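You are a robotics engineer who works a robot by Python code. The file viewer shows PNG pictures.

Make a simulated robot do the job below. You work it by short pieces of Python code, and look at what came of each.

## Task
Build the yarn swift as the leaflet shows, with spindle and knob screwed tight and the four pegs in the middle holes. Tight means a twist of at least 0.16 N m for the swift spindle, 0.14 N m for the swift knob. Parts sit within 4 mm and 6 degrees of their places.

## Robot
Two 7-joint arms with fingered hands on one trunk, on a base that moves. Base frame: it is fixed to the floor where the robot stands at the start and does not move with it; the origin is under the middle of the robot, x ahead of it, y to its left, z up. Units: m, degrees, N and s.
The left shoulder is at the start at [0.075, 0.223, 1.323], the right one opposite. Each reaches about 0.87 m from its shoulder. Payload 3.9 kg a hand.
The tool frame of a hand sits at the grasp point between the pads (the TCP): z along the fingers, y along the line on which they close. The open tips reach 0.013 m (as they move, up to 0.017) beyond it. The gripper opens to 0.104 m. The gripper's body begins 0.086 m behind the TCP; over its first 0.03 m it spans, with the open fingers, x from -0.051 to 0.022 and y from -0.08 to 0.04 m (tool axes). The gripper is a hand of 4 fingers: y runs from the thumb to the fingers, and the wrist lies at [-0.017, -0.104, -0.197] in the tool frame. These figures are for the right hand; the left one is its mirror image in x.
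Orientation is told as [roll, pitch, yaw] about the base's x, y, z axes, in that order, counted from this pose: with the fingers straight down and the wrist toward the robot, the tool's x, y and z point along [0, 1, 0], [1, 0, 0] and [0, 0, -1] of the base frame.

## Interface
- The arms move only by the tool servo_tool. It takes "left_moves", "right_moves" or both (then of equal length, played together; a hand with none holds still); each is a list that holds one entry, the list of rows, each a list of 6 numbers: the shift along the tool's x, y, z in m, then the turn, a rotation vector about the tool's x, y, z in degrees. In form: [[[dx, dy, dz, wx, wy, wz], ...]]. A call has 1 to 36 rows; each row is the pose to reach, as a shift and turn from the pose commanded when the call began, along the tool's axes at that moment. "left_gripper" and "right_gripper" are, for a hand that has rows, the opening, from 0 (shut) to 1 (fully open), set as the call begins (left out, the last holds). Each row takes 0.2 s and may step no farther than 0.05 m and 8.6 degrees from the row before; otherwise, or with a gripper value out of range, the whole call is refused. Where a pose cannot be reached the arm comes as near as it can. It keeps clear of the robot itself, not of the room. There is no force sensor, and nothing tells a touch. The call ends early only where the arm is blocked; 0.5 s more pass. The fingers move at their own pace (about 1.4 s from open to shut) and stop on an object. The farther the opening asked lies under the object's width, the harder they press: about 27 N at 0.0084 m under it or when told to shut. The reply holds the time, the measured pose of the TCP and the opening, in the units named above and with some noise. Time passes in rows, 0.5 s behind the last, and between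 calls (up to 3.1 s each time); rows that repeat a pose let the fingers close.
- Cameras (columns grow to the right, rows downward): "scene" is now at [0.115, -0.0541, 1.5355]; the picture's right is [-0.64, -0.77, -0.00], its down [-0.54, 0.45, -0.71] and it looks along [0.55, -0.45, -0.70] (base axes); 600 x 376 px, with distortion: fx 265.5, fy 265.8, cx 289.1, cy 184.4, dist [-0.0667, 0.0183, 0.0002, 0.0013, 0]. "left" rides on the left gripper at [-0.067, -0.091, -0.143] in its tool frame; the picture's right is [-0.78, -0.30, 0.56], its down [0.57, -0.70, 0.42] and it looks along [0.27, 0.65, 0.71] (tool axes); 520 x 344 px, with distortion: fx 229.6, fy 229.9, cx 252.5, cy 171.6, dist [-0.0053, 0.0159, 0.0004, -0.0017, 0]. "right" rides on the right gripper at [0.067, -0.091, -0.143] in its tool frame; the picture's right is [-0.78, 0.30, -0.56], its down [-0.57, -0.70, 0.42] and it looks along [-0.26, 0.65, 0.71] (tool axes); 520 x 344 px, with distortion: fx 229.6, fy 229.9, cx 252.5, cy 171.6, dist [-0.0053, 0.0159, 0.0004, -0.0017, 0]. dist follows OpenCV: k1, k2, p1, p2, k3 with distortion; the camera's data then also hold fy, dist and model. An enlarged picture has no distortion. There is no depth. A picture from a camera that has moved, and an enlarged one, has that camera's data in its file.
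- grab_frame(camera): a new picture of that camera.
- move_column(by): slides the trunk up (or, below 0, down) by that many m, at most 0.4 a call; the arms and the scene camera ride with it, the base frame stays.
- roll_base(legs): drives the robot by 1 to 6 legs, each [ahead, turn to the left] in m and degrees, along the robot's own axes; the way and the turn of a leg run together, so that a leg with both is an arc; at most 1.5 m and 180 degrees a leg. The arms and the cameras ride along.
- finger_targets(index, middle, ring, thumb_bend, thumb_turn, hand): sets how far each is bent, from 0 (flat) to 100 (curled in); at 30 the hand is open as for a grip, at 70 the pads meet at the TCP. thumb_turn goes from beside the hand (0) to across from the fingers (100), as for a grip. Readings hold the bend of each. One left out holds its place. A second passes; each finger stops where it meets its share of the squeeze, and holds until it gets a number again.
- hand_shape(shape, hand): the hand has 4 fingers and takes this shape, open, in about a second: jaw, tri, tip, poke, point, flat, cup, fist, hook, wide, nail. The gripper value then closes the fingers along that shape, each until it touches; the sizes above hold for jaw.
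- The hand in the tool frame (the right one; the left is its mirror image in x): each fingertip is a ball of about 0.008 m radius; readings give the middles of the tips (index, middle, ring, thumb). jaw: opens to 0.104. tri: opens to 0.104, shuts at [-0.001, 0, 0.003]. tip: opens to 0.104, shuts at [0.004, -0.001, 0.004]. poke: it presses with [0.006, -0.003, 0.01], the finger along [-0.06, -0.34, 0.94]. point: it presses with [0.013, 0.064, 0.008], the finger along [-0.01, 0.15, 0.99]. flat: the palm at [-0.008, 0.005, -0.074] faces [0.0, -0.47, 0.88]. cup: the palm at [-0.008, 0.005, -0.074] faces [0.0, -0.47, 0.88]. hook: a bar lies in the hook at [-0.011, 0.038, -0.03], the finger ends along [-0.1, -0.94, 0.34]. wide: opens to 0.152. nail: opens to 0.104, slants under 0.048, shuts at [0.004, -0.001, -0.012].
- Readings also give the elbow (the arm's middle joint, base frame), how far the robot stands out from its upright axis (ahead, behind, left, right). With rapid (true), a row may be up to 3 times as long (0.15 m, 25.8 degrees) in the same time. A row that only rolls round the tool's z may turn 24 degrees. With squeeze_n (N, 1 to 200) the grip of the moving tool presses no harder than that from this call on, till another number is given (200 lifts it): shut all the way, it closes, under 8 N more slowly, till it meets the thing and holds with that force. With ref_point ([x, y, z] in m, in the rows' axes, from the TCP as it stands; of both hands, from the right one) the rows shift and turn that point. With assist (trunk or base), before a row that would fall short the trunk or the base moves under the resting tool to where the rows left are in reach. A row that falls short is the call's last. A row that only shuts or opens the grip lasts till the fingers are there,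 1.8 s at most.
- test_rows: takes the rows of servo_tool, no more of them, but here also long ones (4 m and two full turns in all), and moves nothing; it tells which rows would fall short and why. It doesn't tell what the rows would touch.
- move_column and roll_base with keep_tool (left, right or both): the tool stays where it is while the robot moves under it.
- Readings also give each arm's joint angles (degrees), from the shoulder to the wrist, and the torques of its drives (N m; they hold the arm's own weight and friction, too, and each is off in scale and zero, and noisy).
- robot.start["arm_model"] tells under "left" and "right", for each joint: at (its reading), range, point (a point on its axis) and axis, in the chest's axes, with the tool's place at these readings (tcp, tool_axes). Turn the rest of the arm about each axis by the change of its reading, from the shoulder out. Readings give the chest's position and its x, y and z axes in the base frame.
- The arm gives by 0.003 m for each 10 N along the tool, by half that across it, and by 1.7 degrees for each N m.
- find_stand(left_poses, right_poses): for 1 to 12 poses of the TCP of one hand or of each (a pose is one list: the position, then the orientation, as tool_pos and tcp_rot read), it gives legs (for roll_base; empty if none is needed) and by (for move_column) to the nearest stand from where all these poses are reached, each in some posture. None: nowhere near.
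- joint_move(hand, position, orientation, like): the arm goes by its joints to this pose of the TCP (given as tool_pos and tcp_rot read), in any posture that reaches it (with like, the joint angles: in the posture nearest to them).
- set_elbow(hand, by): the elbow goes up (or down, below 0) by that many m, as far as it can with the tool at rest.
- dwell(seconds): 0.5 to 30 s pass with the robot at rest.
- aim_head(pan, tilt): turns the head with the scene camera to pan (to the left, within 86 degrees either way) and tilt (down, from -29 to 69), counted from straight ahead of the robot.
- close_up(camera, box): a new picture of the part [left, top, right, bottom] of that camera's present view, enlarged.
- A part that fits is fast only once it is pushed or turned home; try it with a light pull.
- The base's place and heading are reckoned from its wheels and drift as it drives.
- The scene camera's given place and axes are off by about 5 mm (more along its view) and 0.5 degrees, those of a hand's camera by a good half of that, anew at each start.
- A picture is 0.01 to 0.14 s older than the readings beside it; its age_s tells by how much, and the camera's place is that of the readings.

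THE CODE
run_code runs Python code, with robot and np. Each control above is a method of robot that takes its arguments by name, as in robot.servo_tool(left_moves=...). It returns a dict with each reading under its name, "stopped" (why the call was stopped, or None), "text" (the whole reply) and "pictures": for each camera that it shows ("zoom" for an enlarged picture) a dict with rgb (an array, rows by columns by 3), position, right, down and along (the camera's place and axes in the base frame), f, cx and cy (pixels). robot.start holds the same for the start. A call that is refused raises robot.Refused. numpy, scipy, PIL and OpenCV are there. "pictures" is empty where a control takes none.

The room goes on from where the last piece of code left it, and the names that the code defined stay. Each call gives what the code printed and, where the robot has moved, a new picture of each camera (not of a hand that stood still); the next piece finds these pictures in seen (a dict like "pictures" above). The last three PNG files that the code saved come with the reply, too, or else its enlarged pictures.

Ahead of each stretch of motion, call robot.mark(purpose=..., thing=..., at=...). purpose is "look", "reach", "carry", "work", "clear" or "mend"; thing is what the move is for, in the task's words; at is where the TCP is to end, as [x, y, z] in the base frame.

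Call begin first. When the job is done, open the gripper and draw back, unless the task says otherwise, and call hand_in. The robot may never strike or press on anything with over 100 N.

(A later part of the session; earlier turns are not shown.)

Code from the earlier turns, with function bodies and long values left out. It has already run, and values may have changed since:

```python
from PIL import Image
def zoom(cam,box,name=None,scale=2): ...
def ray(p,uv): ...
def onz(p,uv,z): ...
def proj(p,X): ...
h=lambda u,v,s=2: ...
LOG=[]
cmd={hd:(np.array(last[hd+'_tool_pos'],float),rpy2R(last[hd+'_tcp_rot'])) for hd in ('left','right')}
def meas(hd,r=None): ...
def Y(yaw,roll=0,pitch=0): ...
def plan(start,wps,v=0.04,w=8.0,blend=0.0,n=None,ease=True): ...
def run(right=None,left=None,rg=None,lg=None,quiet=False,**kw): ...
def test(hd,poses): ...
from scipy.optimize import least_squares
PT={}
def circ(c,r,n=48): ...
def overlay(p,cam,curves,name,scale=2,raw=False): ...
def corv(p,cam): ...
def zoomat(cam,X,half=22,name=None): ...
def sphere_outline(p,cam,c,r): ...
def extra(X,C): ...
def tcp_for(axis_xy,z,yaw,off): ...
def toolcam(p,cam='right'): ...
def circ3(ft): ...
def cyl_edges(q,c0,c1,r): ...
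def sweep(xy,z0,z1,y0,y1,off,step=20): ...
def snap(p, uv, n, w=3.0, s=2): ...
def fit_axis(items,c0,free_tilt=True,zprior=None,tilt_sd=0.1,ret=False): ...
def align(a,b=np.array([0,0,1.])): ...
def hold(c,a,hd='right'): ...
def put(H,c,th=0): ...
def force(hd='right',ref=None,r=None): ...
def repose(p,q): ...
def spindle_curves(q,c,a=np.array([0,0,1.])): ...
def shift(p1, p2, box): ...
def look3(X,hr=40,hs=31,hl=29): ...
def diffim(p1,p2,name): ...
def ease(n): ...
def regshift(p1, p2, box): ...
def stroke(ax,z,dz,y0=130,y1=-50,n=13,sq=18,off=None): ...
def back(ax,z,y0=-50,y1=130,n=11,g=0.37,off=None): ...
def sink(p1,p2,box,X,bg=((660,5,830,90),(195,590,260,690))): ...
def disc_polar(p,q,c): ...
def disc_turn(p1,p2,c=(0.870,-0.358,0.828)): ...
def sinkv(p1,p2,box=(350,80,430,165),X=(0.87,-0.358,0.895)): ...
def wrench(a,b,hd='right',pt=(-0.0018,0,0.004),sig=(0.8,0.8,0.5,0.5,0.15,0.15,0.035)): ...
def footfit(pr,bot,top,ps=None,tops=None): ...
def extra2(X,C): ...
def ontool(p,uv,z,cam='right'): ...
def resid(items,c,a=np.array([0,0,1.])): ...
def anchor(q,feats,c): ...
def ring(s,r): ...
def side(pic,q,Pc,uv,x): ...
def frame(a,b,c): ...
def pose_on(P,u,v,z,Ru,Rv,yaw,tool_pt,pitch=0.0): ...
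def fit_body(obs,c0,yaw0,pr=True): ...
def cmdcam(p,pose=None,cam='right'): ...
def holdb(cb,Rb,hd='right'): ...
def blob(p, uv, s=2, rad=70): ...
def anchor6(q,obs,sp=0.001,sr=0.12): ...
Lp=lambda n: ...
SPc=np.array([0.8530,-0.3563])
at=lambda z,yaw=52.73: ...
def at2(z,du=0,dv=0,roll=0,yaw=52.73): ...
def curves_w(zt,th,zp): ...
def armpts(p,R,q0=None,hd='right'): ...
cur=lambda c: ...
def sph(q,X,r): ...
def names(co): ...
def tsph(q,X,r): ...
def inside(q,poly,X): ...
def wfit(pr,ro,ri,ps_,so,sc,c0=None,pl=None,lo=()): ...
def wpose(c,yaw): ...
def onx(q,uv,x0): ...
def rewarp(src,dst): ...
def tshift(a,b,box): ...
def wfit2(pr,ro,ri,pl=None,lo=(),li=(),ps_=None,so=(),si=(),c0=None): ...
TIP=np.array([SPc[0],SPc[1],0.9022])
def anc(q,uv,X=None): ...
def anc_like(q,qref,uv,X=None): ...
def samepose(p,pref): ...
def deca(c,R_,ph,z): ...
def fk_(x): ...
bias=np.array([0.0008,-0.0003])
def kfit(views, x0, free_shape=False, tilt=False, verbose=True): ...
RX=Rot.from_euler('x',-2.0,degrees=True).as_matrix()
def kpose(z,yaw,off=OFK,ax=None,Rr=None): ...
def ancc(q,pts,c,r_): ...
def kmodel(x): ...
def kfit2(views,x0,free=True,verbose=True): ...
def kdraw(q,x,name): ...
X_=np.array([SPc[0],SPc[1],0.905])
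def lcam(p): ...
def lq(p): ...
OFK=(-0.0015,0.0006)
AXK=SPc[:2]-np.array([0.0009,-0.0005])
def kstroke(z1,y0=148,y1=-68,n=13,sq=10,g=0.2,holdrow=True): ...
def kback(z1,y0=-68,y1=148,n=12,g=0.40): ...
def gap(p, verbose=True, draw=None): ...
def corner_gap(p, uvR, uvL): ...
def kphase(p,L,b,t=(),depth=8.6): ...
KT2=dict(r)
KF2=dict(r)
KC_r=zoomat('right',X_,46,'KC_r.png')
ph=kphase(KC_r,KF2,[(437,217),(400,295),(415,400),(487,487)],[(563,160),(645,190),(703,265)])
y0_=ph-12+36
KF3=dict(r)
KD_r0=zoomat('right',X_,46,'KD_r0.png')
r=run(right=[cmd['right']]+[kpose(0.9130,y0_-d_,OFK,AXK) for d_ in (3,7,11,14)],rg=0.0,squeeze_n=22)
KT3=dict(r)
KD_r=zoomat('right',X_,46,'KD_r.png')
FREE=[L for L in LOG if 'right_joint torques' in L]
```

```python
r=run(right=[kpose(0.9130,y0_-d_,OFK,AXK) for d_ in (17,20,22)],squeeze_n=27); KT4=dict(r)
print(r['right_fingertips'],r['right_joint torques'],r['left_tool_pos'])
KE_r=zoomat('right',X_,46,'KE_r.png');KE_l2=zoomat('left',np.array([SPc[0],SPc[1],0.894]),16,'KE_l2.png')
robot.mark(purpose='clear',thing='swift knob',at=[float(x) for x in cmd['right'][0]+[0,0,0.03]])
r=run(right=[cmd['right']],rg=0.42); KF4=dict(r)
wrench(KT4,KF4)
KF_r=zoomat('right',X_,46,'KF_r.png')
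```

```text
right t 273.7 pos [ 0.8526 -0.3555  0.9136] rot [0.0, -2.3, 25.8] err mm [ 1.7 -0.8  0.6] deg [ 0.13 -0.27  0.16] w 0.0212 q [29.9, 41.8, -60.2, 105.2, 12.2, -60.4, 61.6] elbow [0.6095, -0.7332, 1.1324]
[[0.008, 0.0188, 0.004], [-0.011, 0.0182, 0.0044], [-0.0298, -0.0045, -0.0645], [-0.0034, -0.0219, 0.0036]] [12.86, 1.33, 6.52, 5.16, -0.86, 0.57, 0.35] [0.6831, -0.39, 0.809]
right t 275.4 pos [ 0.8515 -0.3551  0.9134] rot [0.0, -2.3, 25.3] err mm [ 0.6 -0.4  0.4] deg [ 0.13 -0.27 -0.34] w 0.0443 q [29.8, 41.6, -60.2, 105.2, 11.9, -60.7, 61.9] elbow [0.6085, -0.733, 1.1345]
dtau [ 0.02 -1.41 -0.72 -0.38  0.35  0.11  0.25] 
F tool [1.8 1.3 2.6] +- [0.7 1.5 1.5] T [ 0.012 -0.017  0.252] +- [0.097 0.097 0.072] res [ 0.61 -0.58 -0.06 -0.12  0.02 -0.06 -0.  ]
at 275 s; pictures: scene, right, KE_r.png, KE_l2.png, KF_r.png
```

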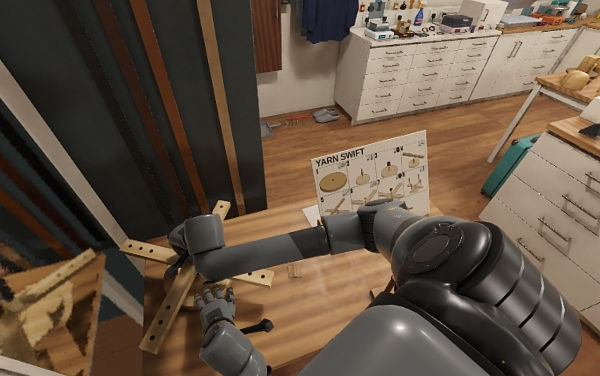

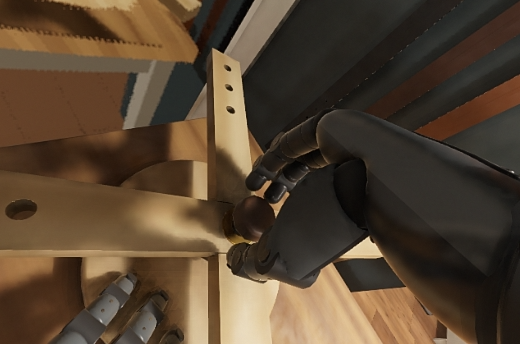

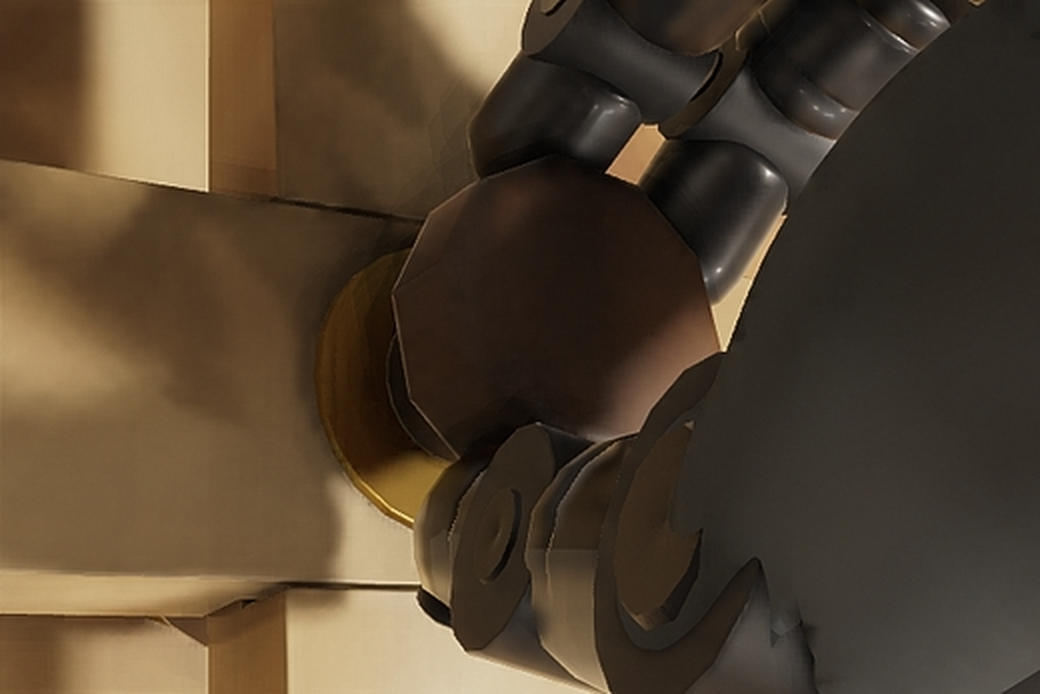

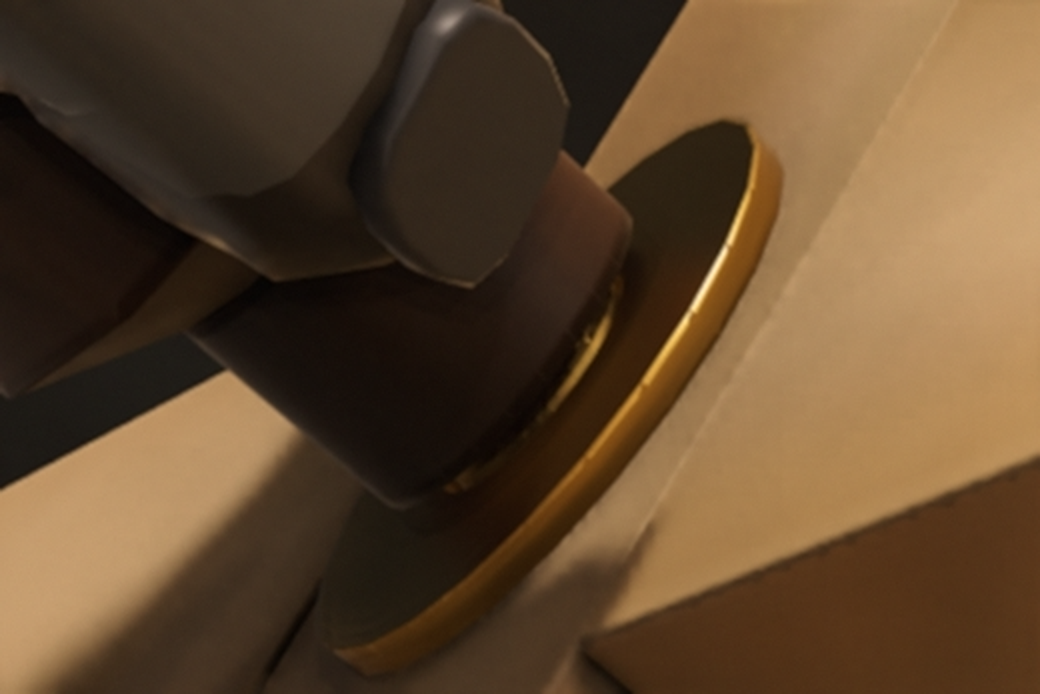

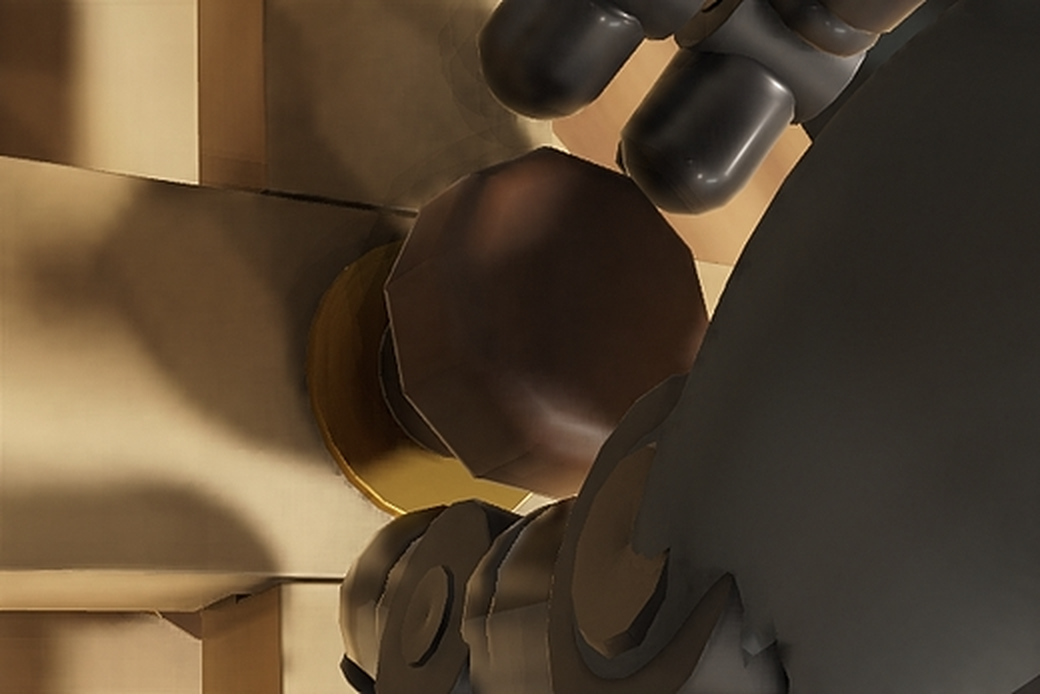

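```python
kphase(KF_r,KF4,[(420,207),(386,288),(402,390),(474,476)],[(548,146),(628,177),(692,255)])
print({k:np.round(v_,4) for k,v_ in PT.items() if k.startswith('peg') or k.startswith('h')})
pics={k:v_ for k,v_ in globals().items() if isinstance(v_,dict) and 'rgb' in v_ and 'position' in v_}
c0=(PT['peg1']+PT['peg2'])/2-[0,0,0.05]
for k,p_ in pics.items():
    try:
        d=c0-np.array(p_['position'])
        if d@np.array(p_['along'])<=0: continue
        u=proj(p_,c0);H_,W_=p_['rgb'].shape[:2]
        if 0<u[0]<W_ and 0<u[1]<H_: print(k,np.round(u),np.round(p_['position'],2),round(p_['f']/np.linalg.norm(d)/1000,2),'px/mm')
    except Exception as e: pass
LF8=zoom('scene',[385,160,440,200],'LF8.png')
```

```text
t 275.4 yaw 25.3 phase world 22.7 phase in hand 33.4 shift [-2.4  0. ] res [-1.  -0.5  0.2  0.2 -0.2 -0.   1.8 -1.1 -0.3 -1.   0.6  1.3 -0.4  1.1]
{'hfl': array([ 0.5981, -0.7797,  0.8232]), 'hnl': array([ 0.5496, -0.7703,  0.8233]), 'hnr': array([ 0.5032, -1.0044,  0.8233]), 'peg1': array([ 0.5677, -0.8041,  0.9258]), 'peg2': array([ 0.5557, -0.8622,  0.9258]), 'peg3': array([ 0.5456, -0.9221,  0.9258]), 'peg4': array([ 0.5334, -0.9796,  0.9258])}
S3 [253. 201.] [ 0.12 -0.05  1.54] 1.36 px/mm
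sc [367. 154.] [ 0.12 -0.05  1.54] 0.24 px/mm
R3 [246. 234.] [ 0.13 -0.62  1.28] 1.27 px/mm
A_r2 [ 42. 257.] [ 0.52 -0.83  1.16] 2.52 px/mm
A_s1 [560. 176.] [ 0.41 -0.44  1.54] 1.03 px/mm
A_s2 [342. 285.] [ 0.41 -0.44  1.54] 1.36 px/mm
V_s1 [345. 275.] [ 0.41 -0.44  1.54] 1.53 px/mm
pic [342. 285.] [ 0.41 -0.44  1.54] 1.36 px/mm
AA_s2 [341. 285.] [ 0.41 -0.44  1.54] 1.36 px/mm
qs4 [336. 284.] [ 0.41 -0.44  1.54] 1.35 px/mm
at 275 s; pictures: LF8.png
```

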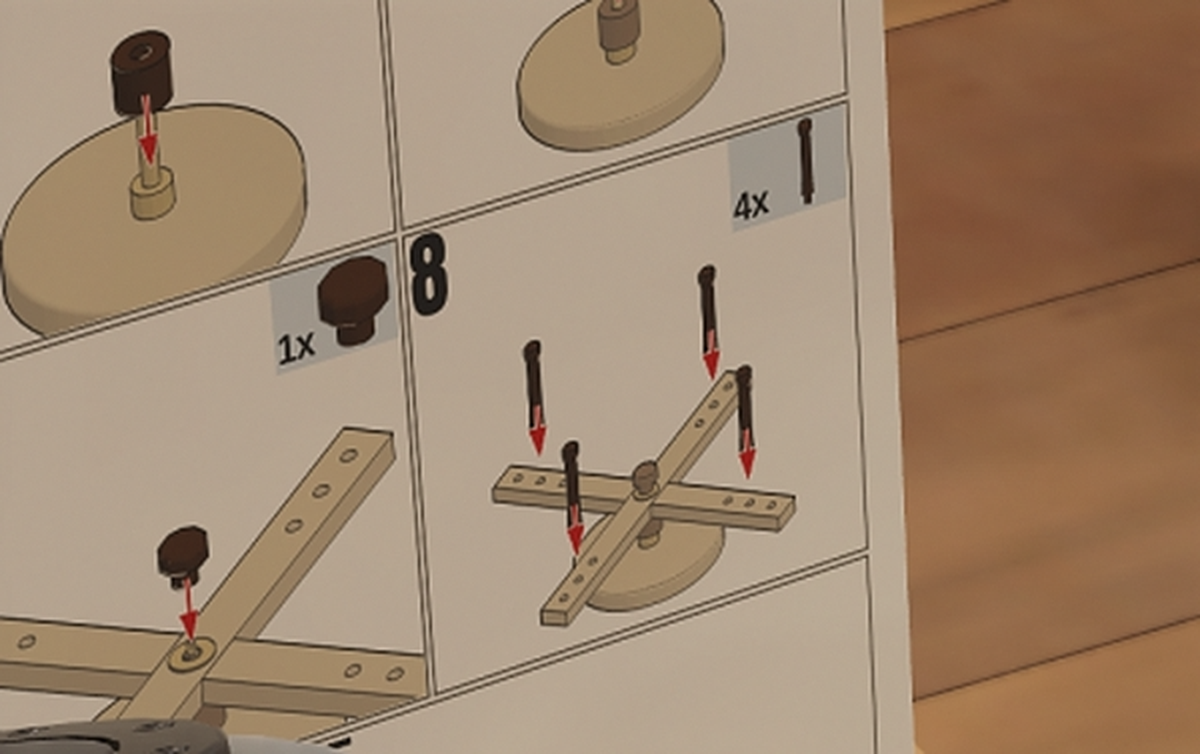

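```python
for k in ('R3','A_r2','V_s1'):
    p_=pics[k]; Image.fromarray(p_['rgb']).resize((p_['rgb'].shape[1]*2,p_['rgb'].shape[0]*2),Image.LANCZOS).save(k+'_.png')
```

```text
at 275 s; pictures: R3_.png, A_r2_.png, V_s1_.png
```

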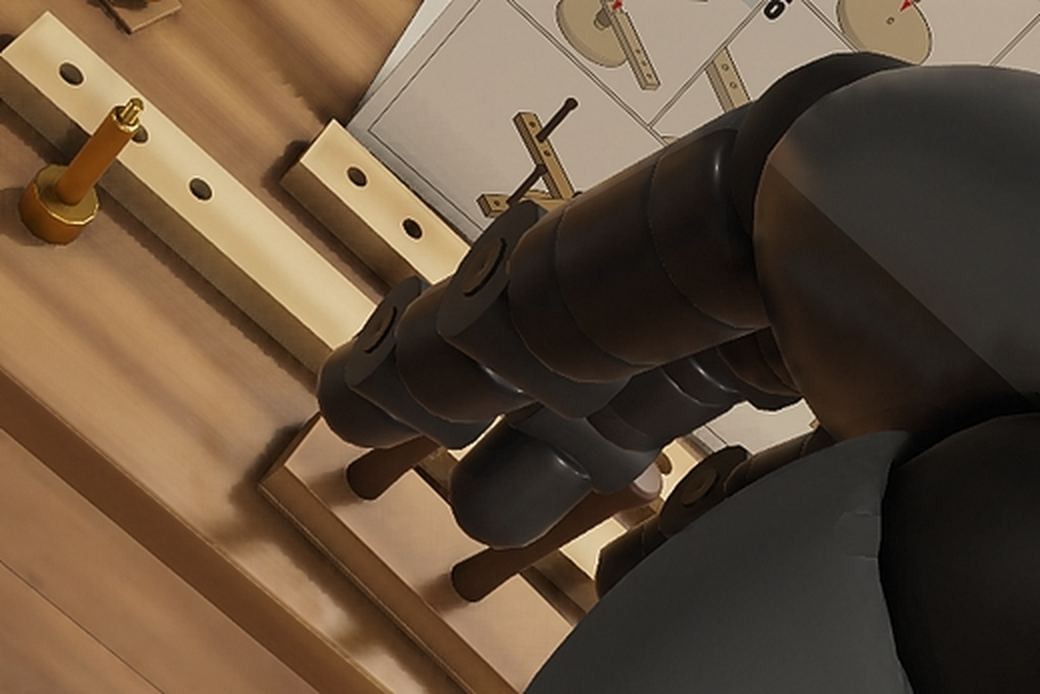

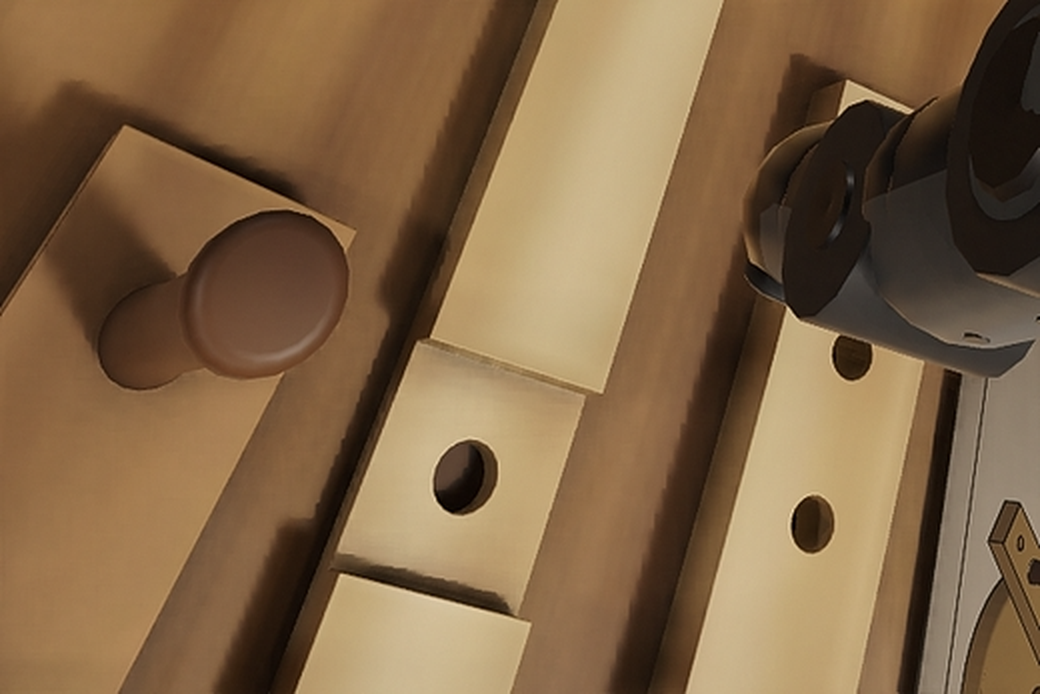

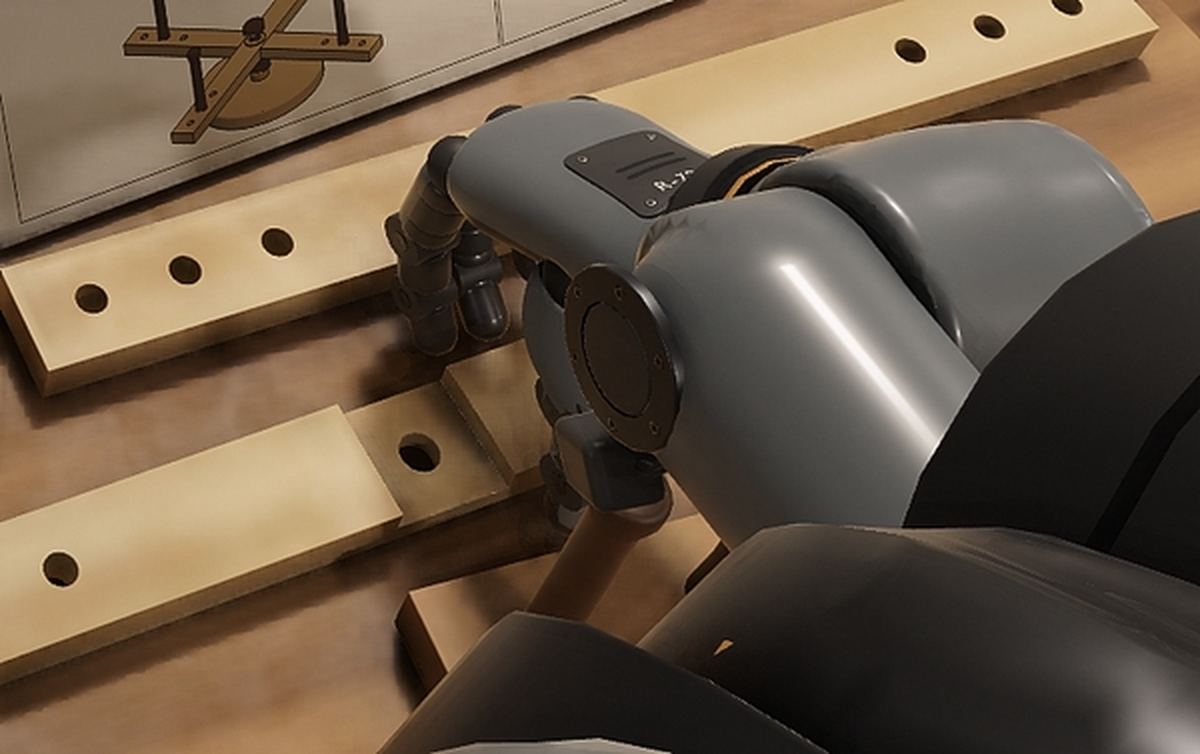

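```python
for k in ('S3','A_s1'):
    p_=pics[k]; Image.fromarray(p_['rgb']).resize((p_['rgb'].shape[1]*2,p_['rgb'].shape[0]*2),Image.LANCZOS).save(k+'_.png')
p_=pics['S3'];Image.fromarray(p_['rgb'][120:300,180:460]).resize((1120,720),Image.LANCZOS).save('S3c.png')
```

```text
at 275 s; pictures: S3_.png, A_s1_.png, S3c.png
```

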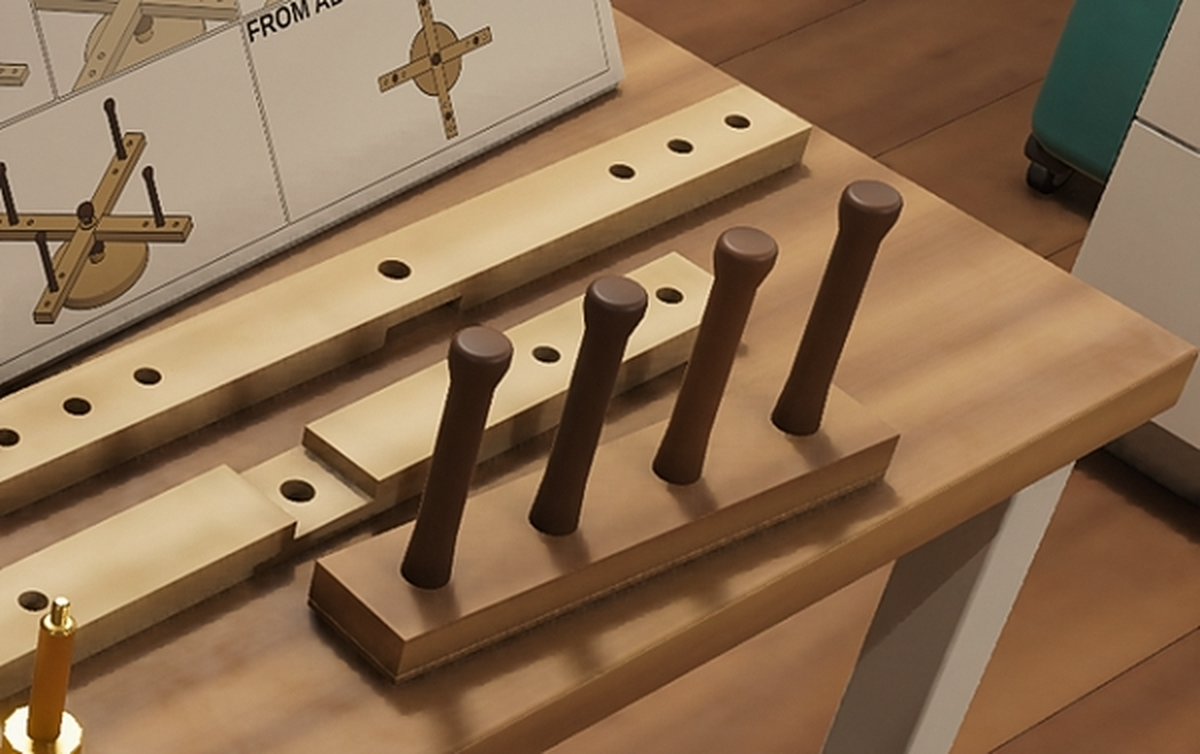

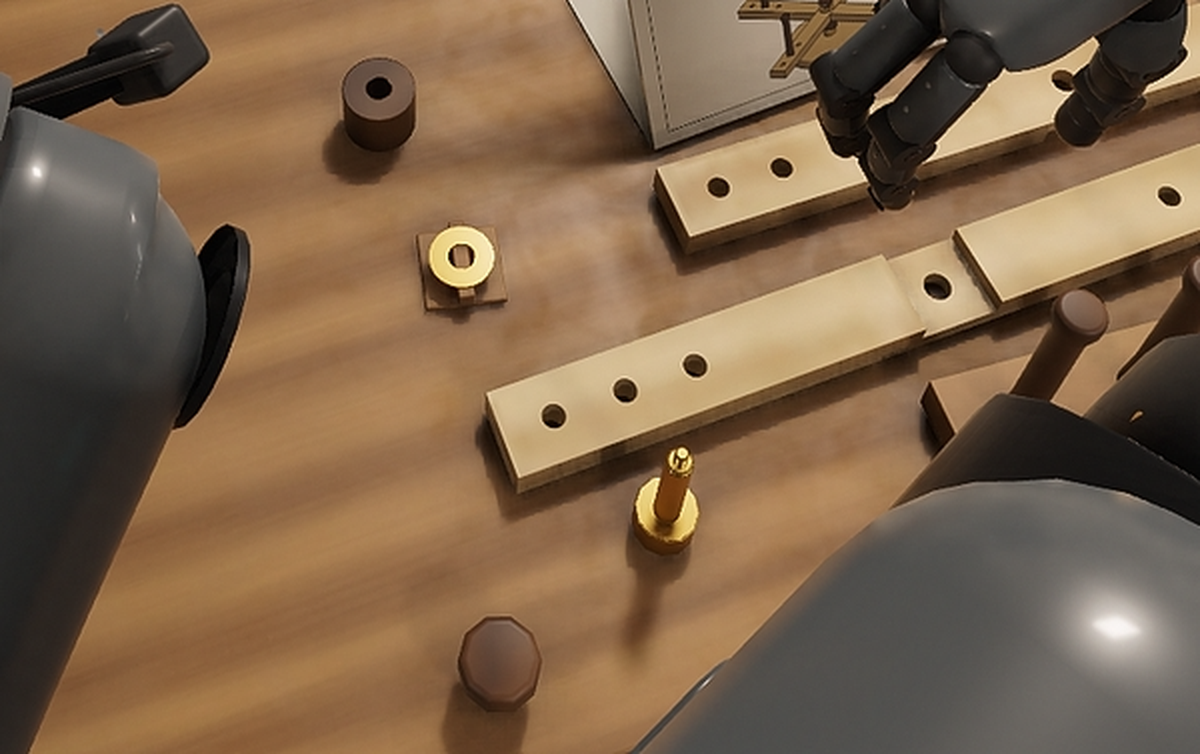

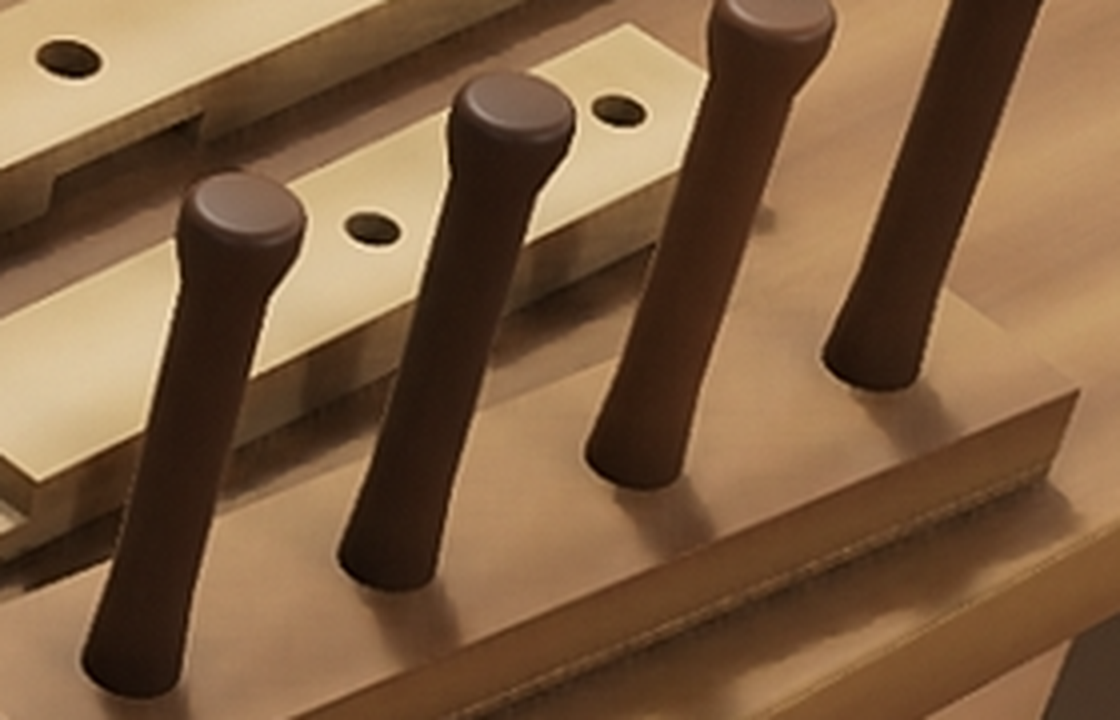

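```python
PY=38.0; OFP=(-0.0012,0.0008)
ZG=0.9258-0.031     # TCP height for a grip on the shaft under the head
def ppose(xy,z,yaw=PY,off=OFP): return (tcp_for(np.array(xy[:2])-bias,z,yaw,off)[0],Y(yaw)@RX)
hv=ppose(PT['peg1'],0.952)
pc,Rc0=cmd['right']
wps=[(pc+[0,0,0.045],Rc0),(np.array([0.72,-0.66,0.965]),Y(38)@RX),hv]
ps=plan(cmd['right'],wps,v=0.045,blend=0.03);print(len(ps))
H52=np.r_[SPc[:2]+0.165*np.array([np.cos(np.radians(52.4)),np.sin(np.radians(52.4))]),0.89]
nxt=[ppose(PT['peg1'],ZG),ppose(PT['peg1'],ZG+0.05),(np.array([0.70,-0.68,0.99]),Y(45)@RX),(np.array([0.78,-0.55,1.03]),Y(45)@RX),ppose(H52,1.03,45),ppose(H52,0.96,45)]
t_=test('right',ps+nxt)
if 'every row' in t_['text']:
    robot.mark(purpose='reach',thing='peg',at=[float(x) for x in ppose(PT['peg1'],ZG)[0]])
    r=run(right=ps,squeeze_n=200)
    P1_r=zoomat('right',PT['peg1']-[0,0,0.04],60,'P1_r.png')
```

```text
15
every row is in reach
right fingertips at the last pose, as now bent (base frame): [[0.967, -0.199, 0.958], [0.981, -0.212, 0.958], [0.967, -0.253, 1.014], [0.931, -0.248, 0.957]]
right t 280.0 pos [ 0.5643 -0.8041  0.9521] rot [-0.1, -2.2, 37.8] err mm [-1.2 -0.7  0.1] deg [ 0.04 -0.22 -0.2 ] w 0.0445 q [-65.5, 19.5, 39.0, 138.0, 83.9, -63.2, -56.5] elbow [0.1674, -0.7494, 1.2091]
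at 280 s; pictures: scene, right, P1_r.png
```

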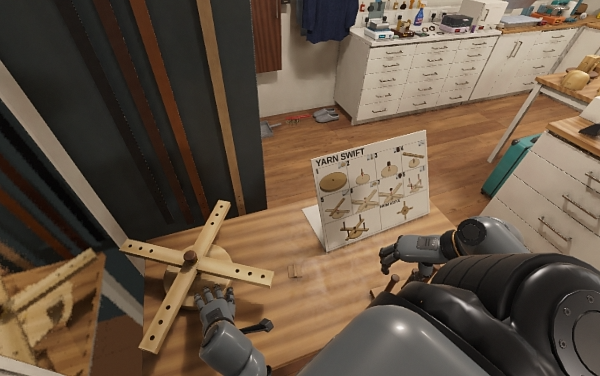

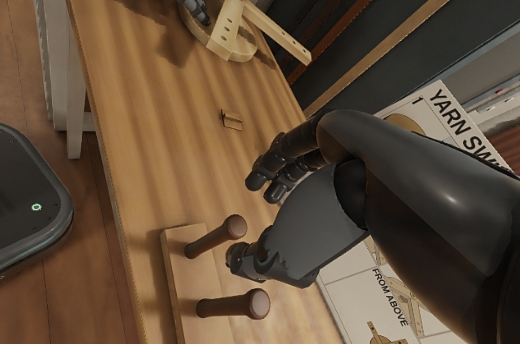

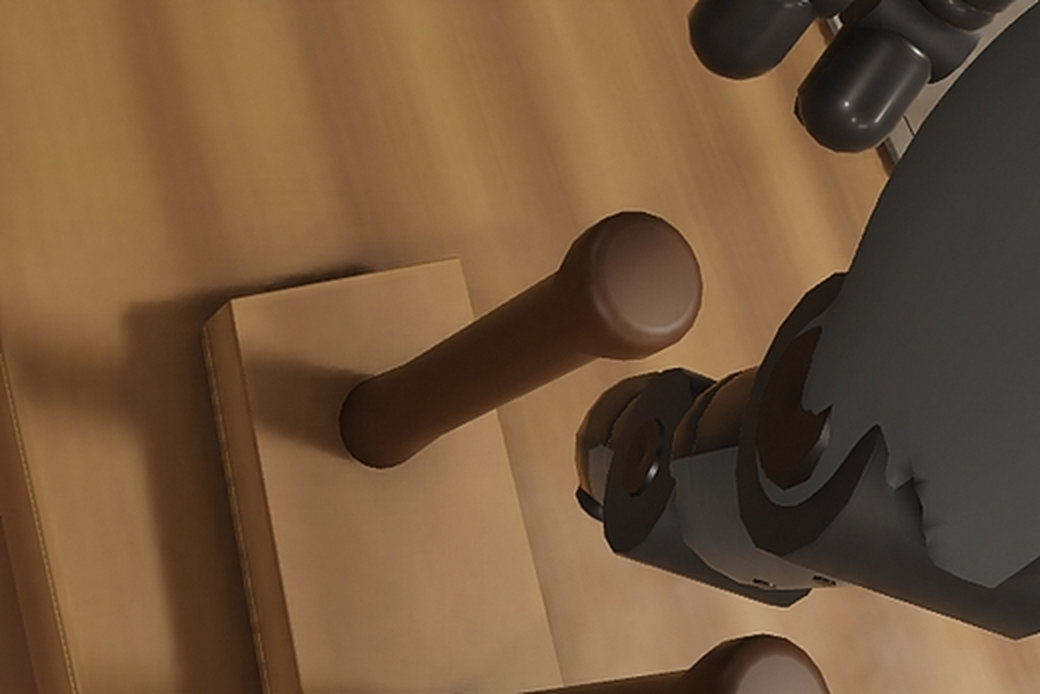

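```python
P1_s=zoomat('scene',PT['peg1']-[0,0,0.02],16,'P1_s.png')
P1_r2=zoomat('right',(PT['peg1']+PT['peg2'])/2-[0,0,0.05],60,'P1_r2.png')
HS=zoom('scene',[110,185,290,365],'HS.png')
print(HS['rgb'].shape)
```

```text
(377, 600, 3)
at 280 s; pictures: P1_s.png, P1_r2.png, HS.png
```

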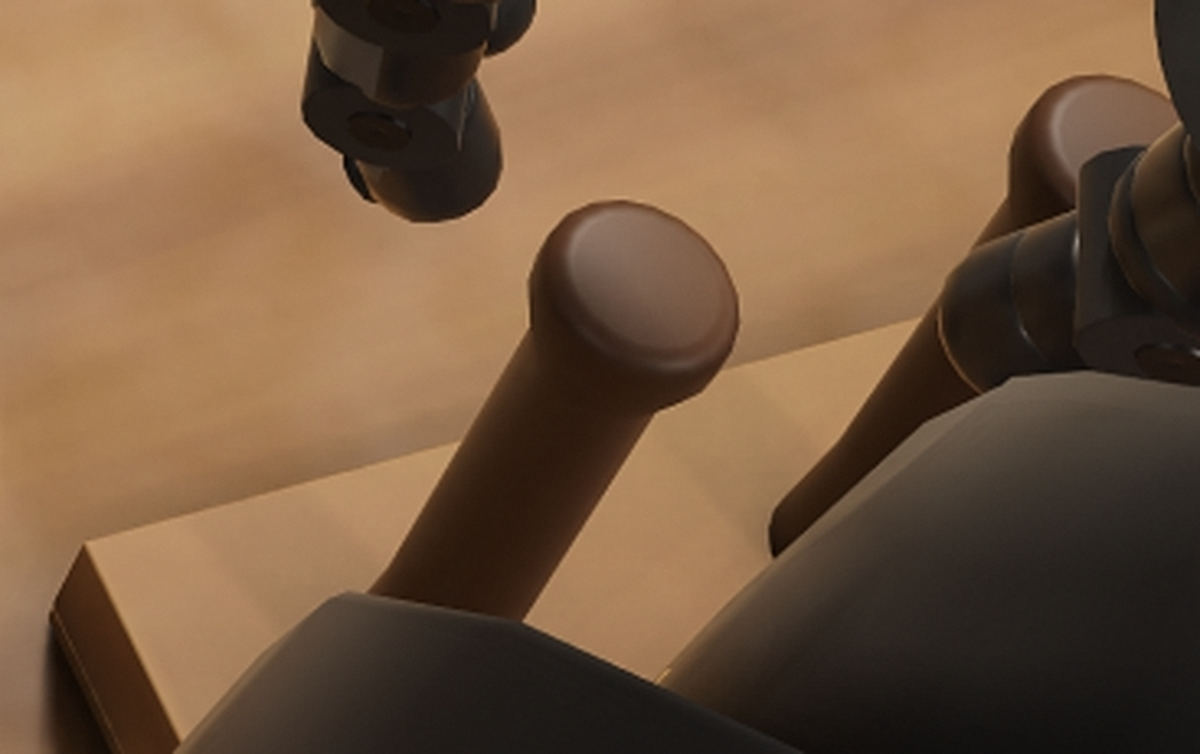

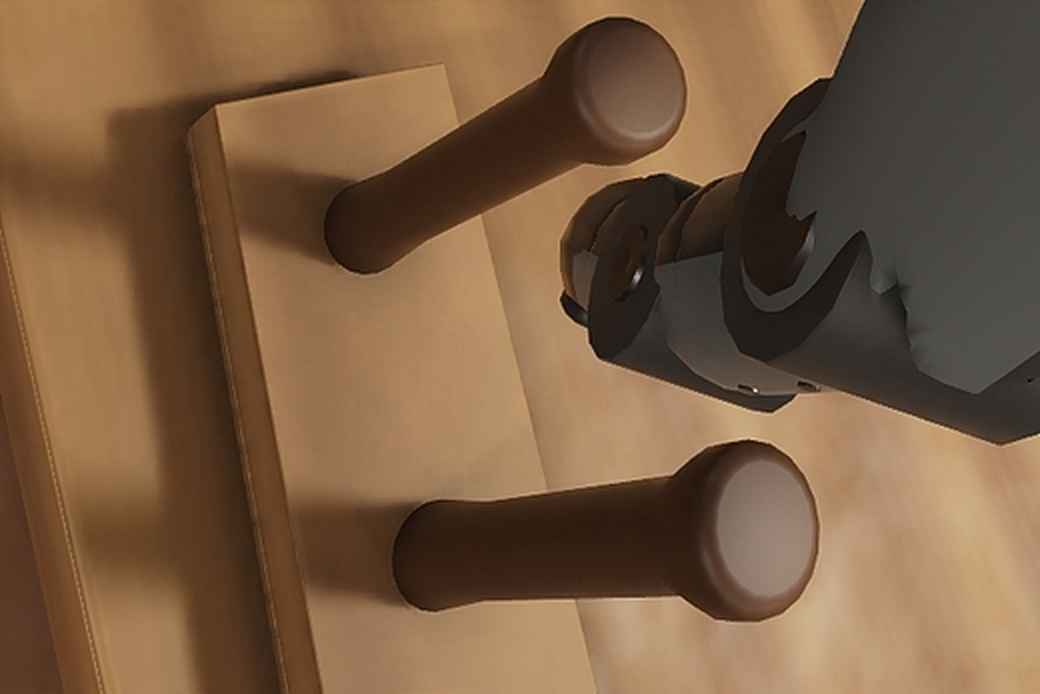

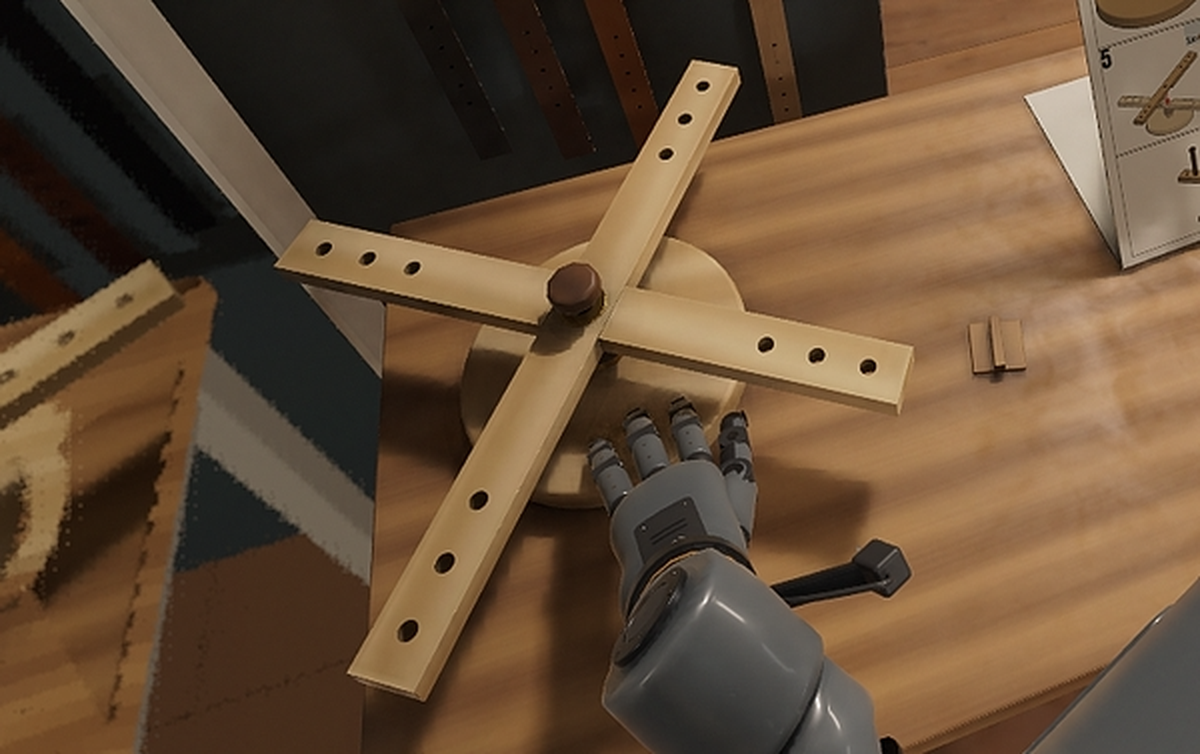

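```python
def prof(pp):
    L_,rh,rs,rf,lp,rp=pp
    return np.array([[-lp,rp-0.001],[-lp+0.001,rp],[-0.0001,rp],[0,rf],[0.001,rf],[0.02,rs],[L_-0.019,rs],[L_-0.008,rh],[L_-0.003,rh],[L_,rh-0.003]])
def dens(P_):
    out=[]
    for a_,b_ in zip(P_[:-1],P_[1:]):
        n=max(1,int(abs(b_[0]-a_[0])/0.001)); out+=[a_+(b_-a_)*k/n for k in range(n)]
    return np.array(out+[P_[-1]])
def silres(rays,c,a,D):
    out=[]
    for o,d,ff in rays:
        cc=c+np.outer(D[:,0],a); t=((cc-o)@a)/(d@a); rr=o+np.outer(t,d)-cc; n_=np.linalg.norm(rr,axis=1); u=rr/n_[:,None]; tt=np.cross(a,u); nn=np.cross(tt,d); nn/=np.linalg.norm(nn,axis=1)[:,None]
        out.append(np.min((n_-D[:,1])*np.abs((u*nn).sum(1))/t)*ff)
    return np.array(out)
PP=np.array([0.1026,0.012,0.0085,0.0102,0.016,0.005])
def pfit(views,c0,free_shape=(),tilt_sd=0.2,zprior=None,pin=True,verbose=True):
    rays=[ray(q,h(*uv))+(q['f'],) for q,pts in views for uv in pts]
    def f(x):
        pp=PP.copy(); pp[list(free_shape)]=x[5:]; a=np.array([x[3],x[4],1.]);a/=np.linalg.norm(a); D=dens(prof(pp))
        if not pin: D=D[D[:,0]>=0]
        out=list(silres(rays,x[:3],a,D))+[x[3]/tilt_sd,x[4]/tilt_sd]
        if zprior: out.append((x[2]-zprior[0])/zprior[1])
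        return np.array(out)
    s=least_squares(f,np.r_[c0,0,0,PP[list(free_shape)]],x_scale=[1e-3]*3+[0.01]*2+[1e-3]*len(free_shape),loss='soft_l1'); sd=np.sqrt(np.diag(np.linalg.pinv(s.jac.T@s.jac)))
    a=np.array([s.x[3],s.x[4],1.]);a/=np.linalg.norm(a)
    if verbose: print('foot',s.x[:3],'+-',np.round(sd[:3]*1000,2),'tilt',np.round(np.degrees(s.x[3:5]),2),'+-',np.round(np.degrees(sd[3:5]),2),'shape',s.x[5:],'\n res',np.round(f(s.x),1))
    return s.x[:3],a,s.x[5:]
def pcurves(c,a):
    A_=align(a).T; return [c+(circ([0,0,s_],r_)@A_.T) for s_,r_ in prof(PP)[[0,1,3,5,6,7,8,9]]]
Pm,Rm=meas('right'); q1=cmdcam(P1_r2,(Pm,Rm)); qs=corv(P1_s,'scene')
s1r=[(325,225),(335,193),(362,181),(390,168),(450,133),(520,90),(555,55),(580,27),(615,16),(660,32),(686,90),(665,147),(620,165),(585,163),(540,183),(470,218),(415,248),(370,274),(340,262)]
s1s=[(380,583),(440,480),(515,352),(529,300),(545,245),(580,210),(620,200),(690,228),(738,305),(720,368),(680,402),(640,437),(580,532),(535,605)]
c1_,a1_,sh=pfit([(q1,s1r),(qs,s1s)],np.r_[PT['peg1'][:2],0.8232],free_shape=(0,1,2,3),pin=False,zprior=(0.8232,0.0003))
s2r=[(392,555),(405,518),(435,501),(490,501),(580,489),(660,479),(700,455),(750,440),(800,465),(819,525),(800,595),(750,621),(705,611),(660,596),(560,599),(480,601),(435,611),(405,597)]
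PP[:4]=sh
c2_,a2_,_=pfit([(q1,s2r)],np.r_[PT['peg2'][:2],0.8232],pin=False,zprior=(0.8232,0.0003),tilt_sd=0.01)
c1r,a1r,_=pfit([(q1,s1r)],np.r_[PT['peg1'][:2],0.8232],pin=False,zprior=(0.8232,0.0003),tilt_sd=0.01)
print('peg1 grip point in tool',np.round(Rm.T@(c1r+a1r*0.072-Pm)*1000,1),np.round(Rm.T@(c1_+a1_*0.072-Pm)*1000,1), 'world',c1r+a1r*0.072,c1_+a1_*0.072)
overlay(q1,'right',pcurves(c1_,a1_)[2:]+pcurves(c2_,a2_)[2:],'o1.png',raw=True)
HZ={}
qh=corv(HS,'scene')
for nm,uv in (('52',(367,258)),('142',(444,562)),('232',(816,355)),('322',(684,119))):
    X=onz(qh,blob(HS,uv,rad=24),0.8903); d=X-TIP; HZ[nm]=X; print(nm,X,round(np.hypot(*d[:2]),4),round(np.degrees(np.arctan2(d[1],d[0]))%360,2))
```

```text
foot [ 0.5673 -0.8034  0.8231] +- [0.24 0.23 0.32] tilt [ 0.39 -0.4 ] +- [0.19 0.2 ] shape [0.104  0.0104 0.0074 0.0093] 
 res [ 0.   0.4 -2.  -0.4  0.1  0.8  3.6  2.6 -0.8 -3.3 -5.1 -0.7  2.1 -0.2 -0.8 -0.1 -0.3  0.5  0.3 -0.2  0.8  0.6 -0.6 -0.5  0.1  2.1  2.1  0.5 -0.3
 -0.8 -0.2 -0.4 -0.2  0.  -0.  -0.3]
foot [ 0.5554 -0.8627  0.8231] +- [0.35 0.25 0.3 ] tilt [-0.41 -0.02] +- [0.24 0.19] shape [] 
 res [ 0.1  0.2 -1.4 -0.1 -0.3 -0.8 -0.2 -0.3  0.6 -0.3 -1.1 -0.2  0.  -0.   0.3 -0.4 -0.8 -0.5 -0.7 -0.  -0.2]
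foot [ 0.567  -0.8036  0.8232] +- [0.37 0.22 0.3 ] tilt [-0.59 -0.15] +- [0.27 0.16] shape [] 
 res [-0.4  0.5 -1.6 -0.  -0.2 -0.1 -0.1  1.  -0.4  0.5 -0.5  0.4  0.4  0.3 -0.5 -0.2 -0.5 -0.1 -0.4 -1.  -0.3 -0.1]
peg1 grip point in tool [-0.8 -0.4 56.9] [-1.9  0.7 57.1] world [ 0.5663 -0.8038  0.8952] [ 0.5678 -0.8039  0.8951]
52 [ 0.9558 -0.2265  0.8903] 0.1656 51.62
142 [ 0.7236 -0.2546  0.8903] 0.1646 141.83
232 [ 0.7523 -0.4872  0.8903] 0.1652 232.42
322 [ 0.9843 -0.4591  0.8903] 0.1668 321.95
at 280 s; pictures: o1.png
```

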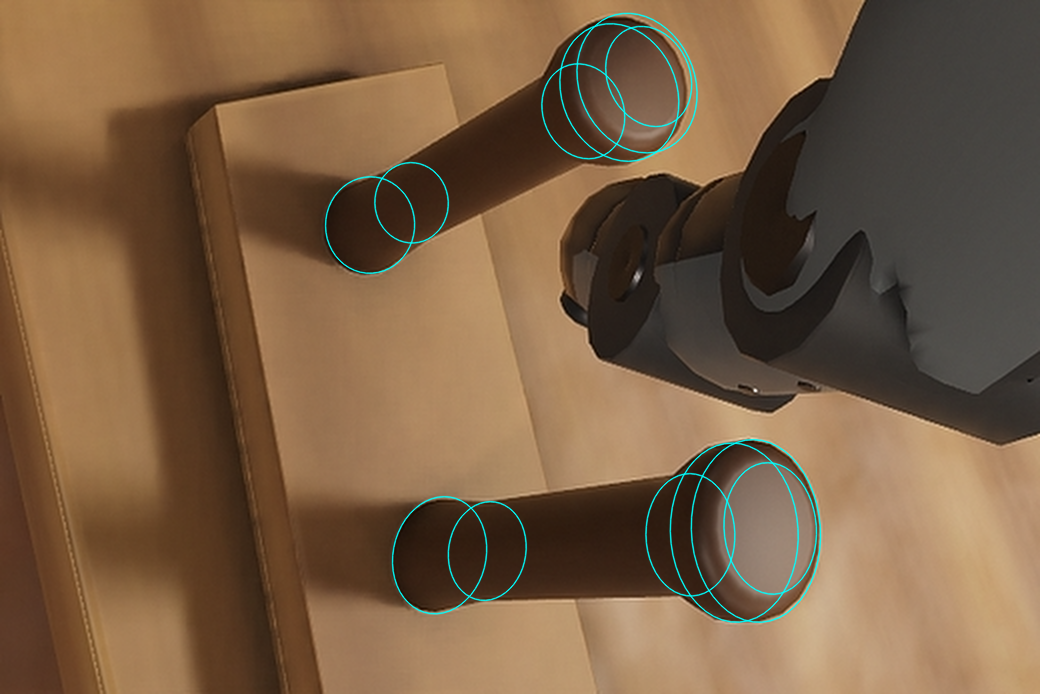

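```python
PP[:4]=(0.103,0.0105,0.0075,0.0092)
OFP=(-0.0015,0.0011)
pc,Rc0=cmd['right']
rel=np.array([0.0021,0.0003]); want=(Y(PY)@np.r_[OFP,0])[:2]
pG=np.r_[pc[:2]+rel-want,ZG]
r=run(right=[(np.r_[pG[:2],z_],Rc0) for z_ in (0.944,0.930,0.915,0.903,0.8965,ZG)],rg=0.34)
r=run(right=[cmd['right']],rg=0.055,squeeze_n=8); G1=dict(r)
print(r['right_fingertips'],circ3(r['right_fingertips']))
P2_r=zoomat('right',PT['peg1']-[0,0,0.055],66,'P2_r.png')
```

```text
right t 281.7 pos [ 0.5668 -0.8038  0.8942] rot [-0.2, -2.2, 37.7] err mm [ 1.  -1.2 -0.6] deg [-0.04 -0.28 -0.31] w 0.0344 q [-57.4, 12.7, 34.1, 130.5, 75.6, -65.8, -62.5] elbow [0.1836, -0.7194, 1.1604]
right t 283.2 pos [ 0.5668 -0.8037  0.8942] rot [-0.2, -2.2, 37.7] err mm [ 1.  -1.1 -0.6] deg [-0.04 -0.28 -0.31] w 0.0079 q [-57.4, 12.8, 34.1, 130.6, 75.5, -65.8, -62.5] elbow [0.1836, -0.7194, 1.1604]
[[0.008, 0.0098, 0.004], [-0.011, 0.0127, 0.0042], [-0.0292, -0.0075, -0.0587], [-0.0004, -0.0108, 0.0019]] (array([-0.0029,  0.0022]), np.float64(0.01325661251660133))
at 283 s; pictures: scene, right, P2_r.png
```

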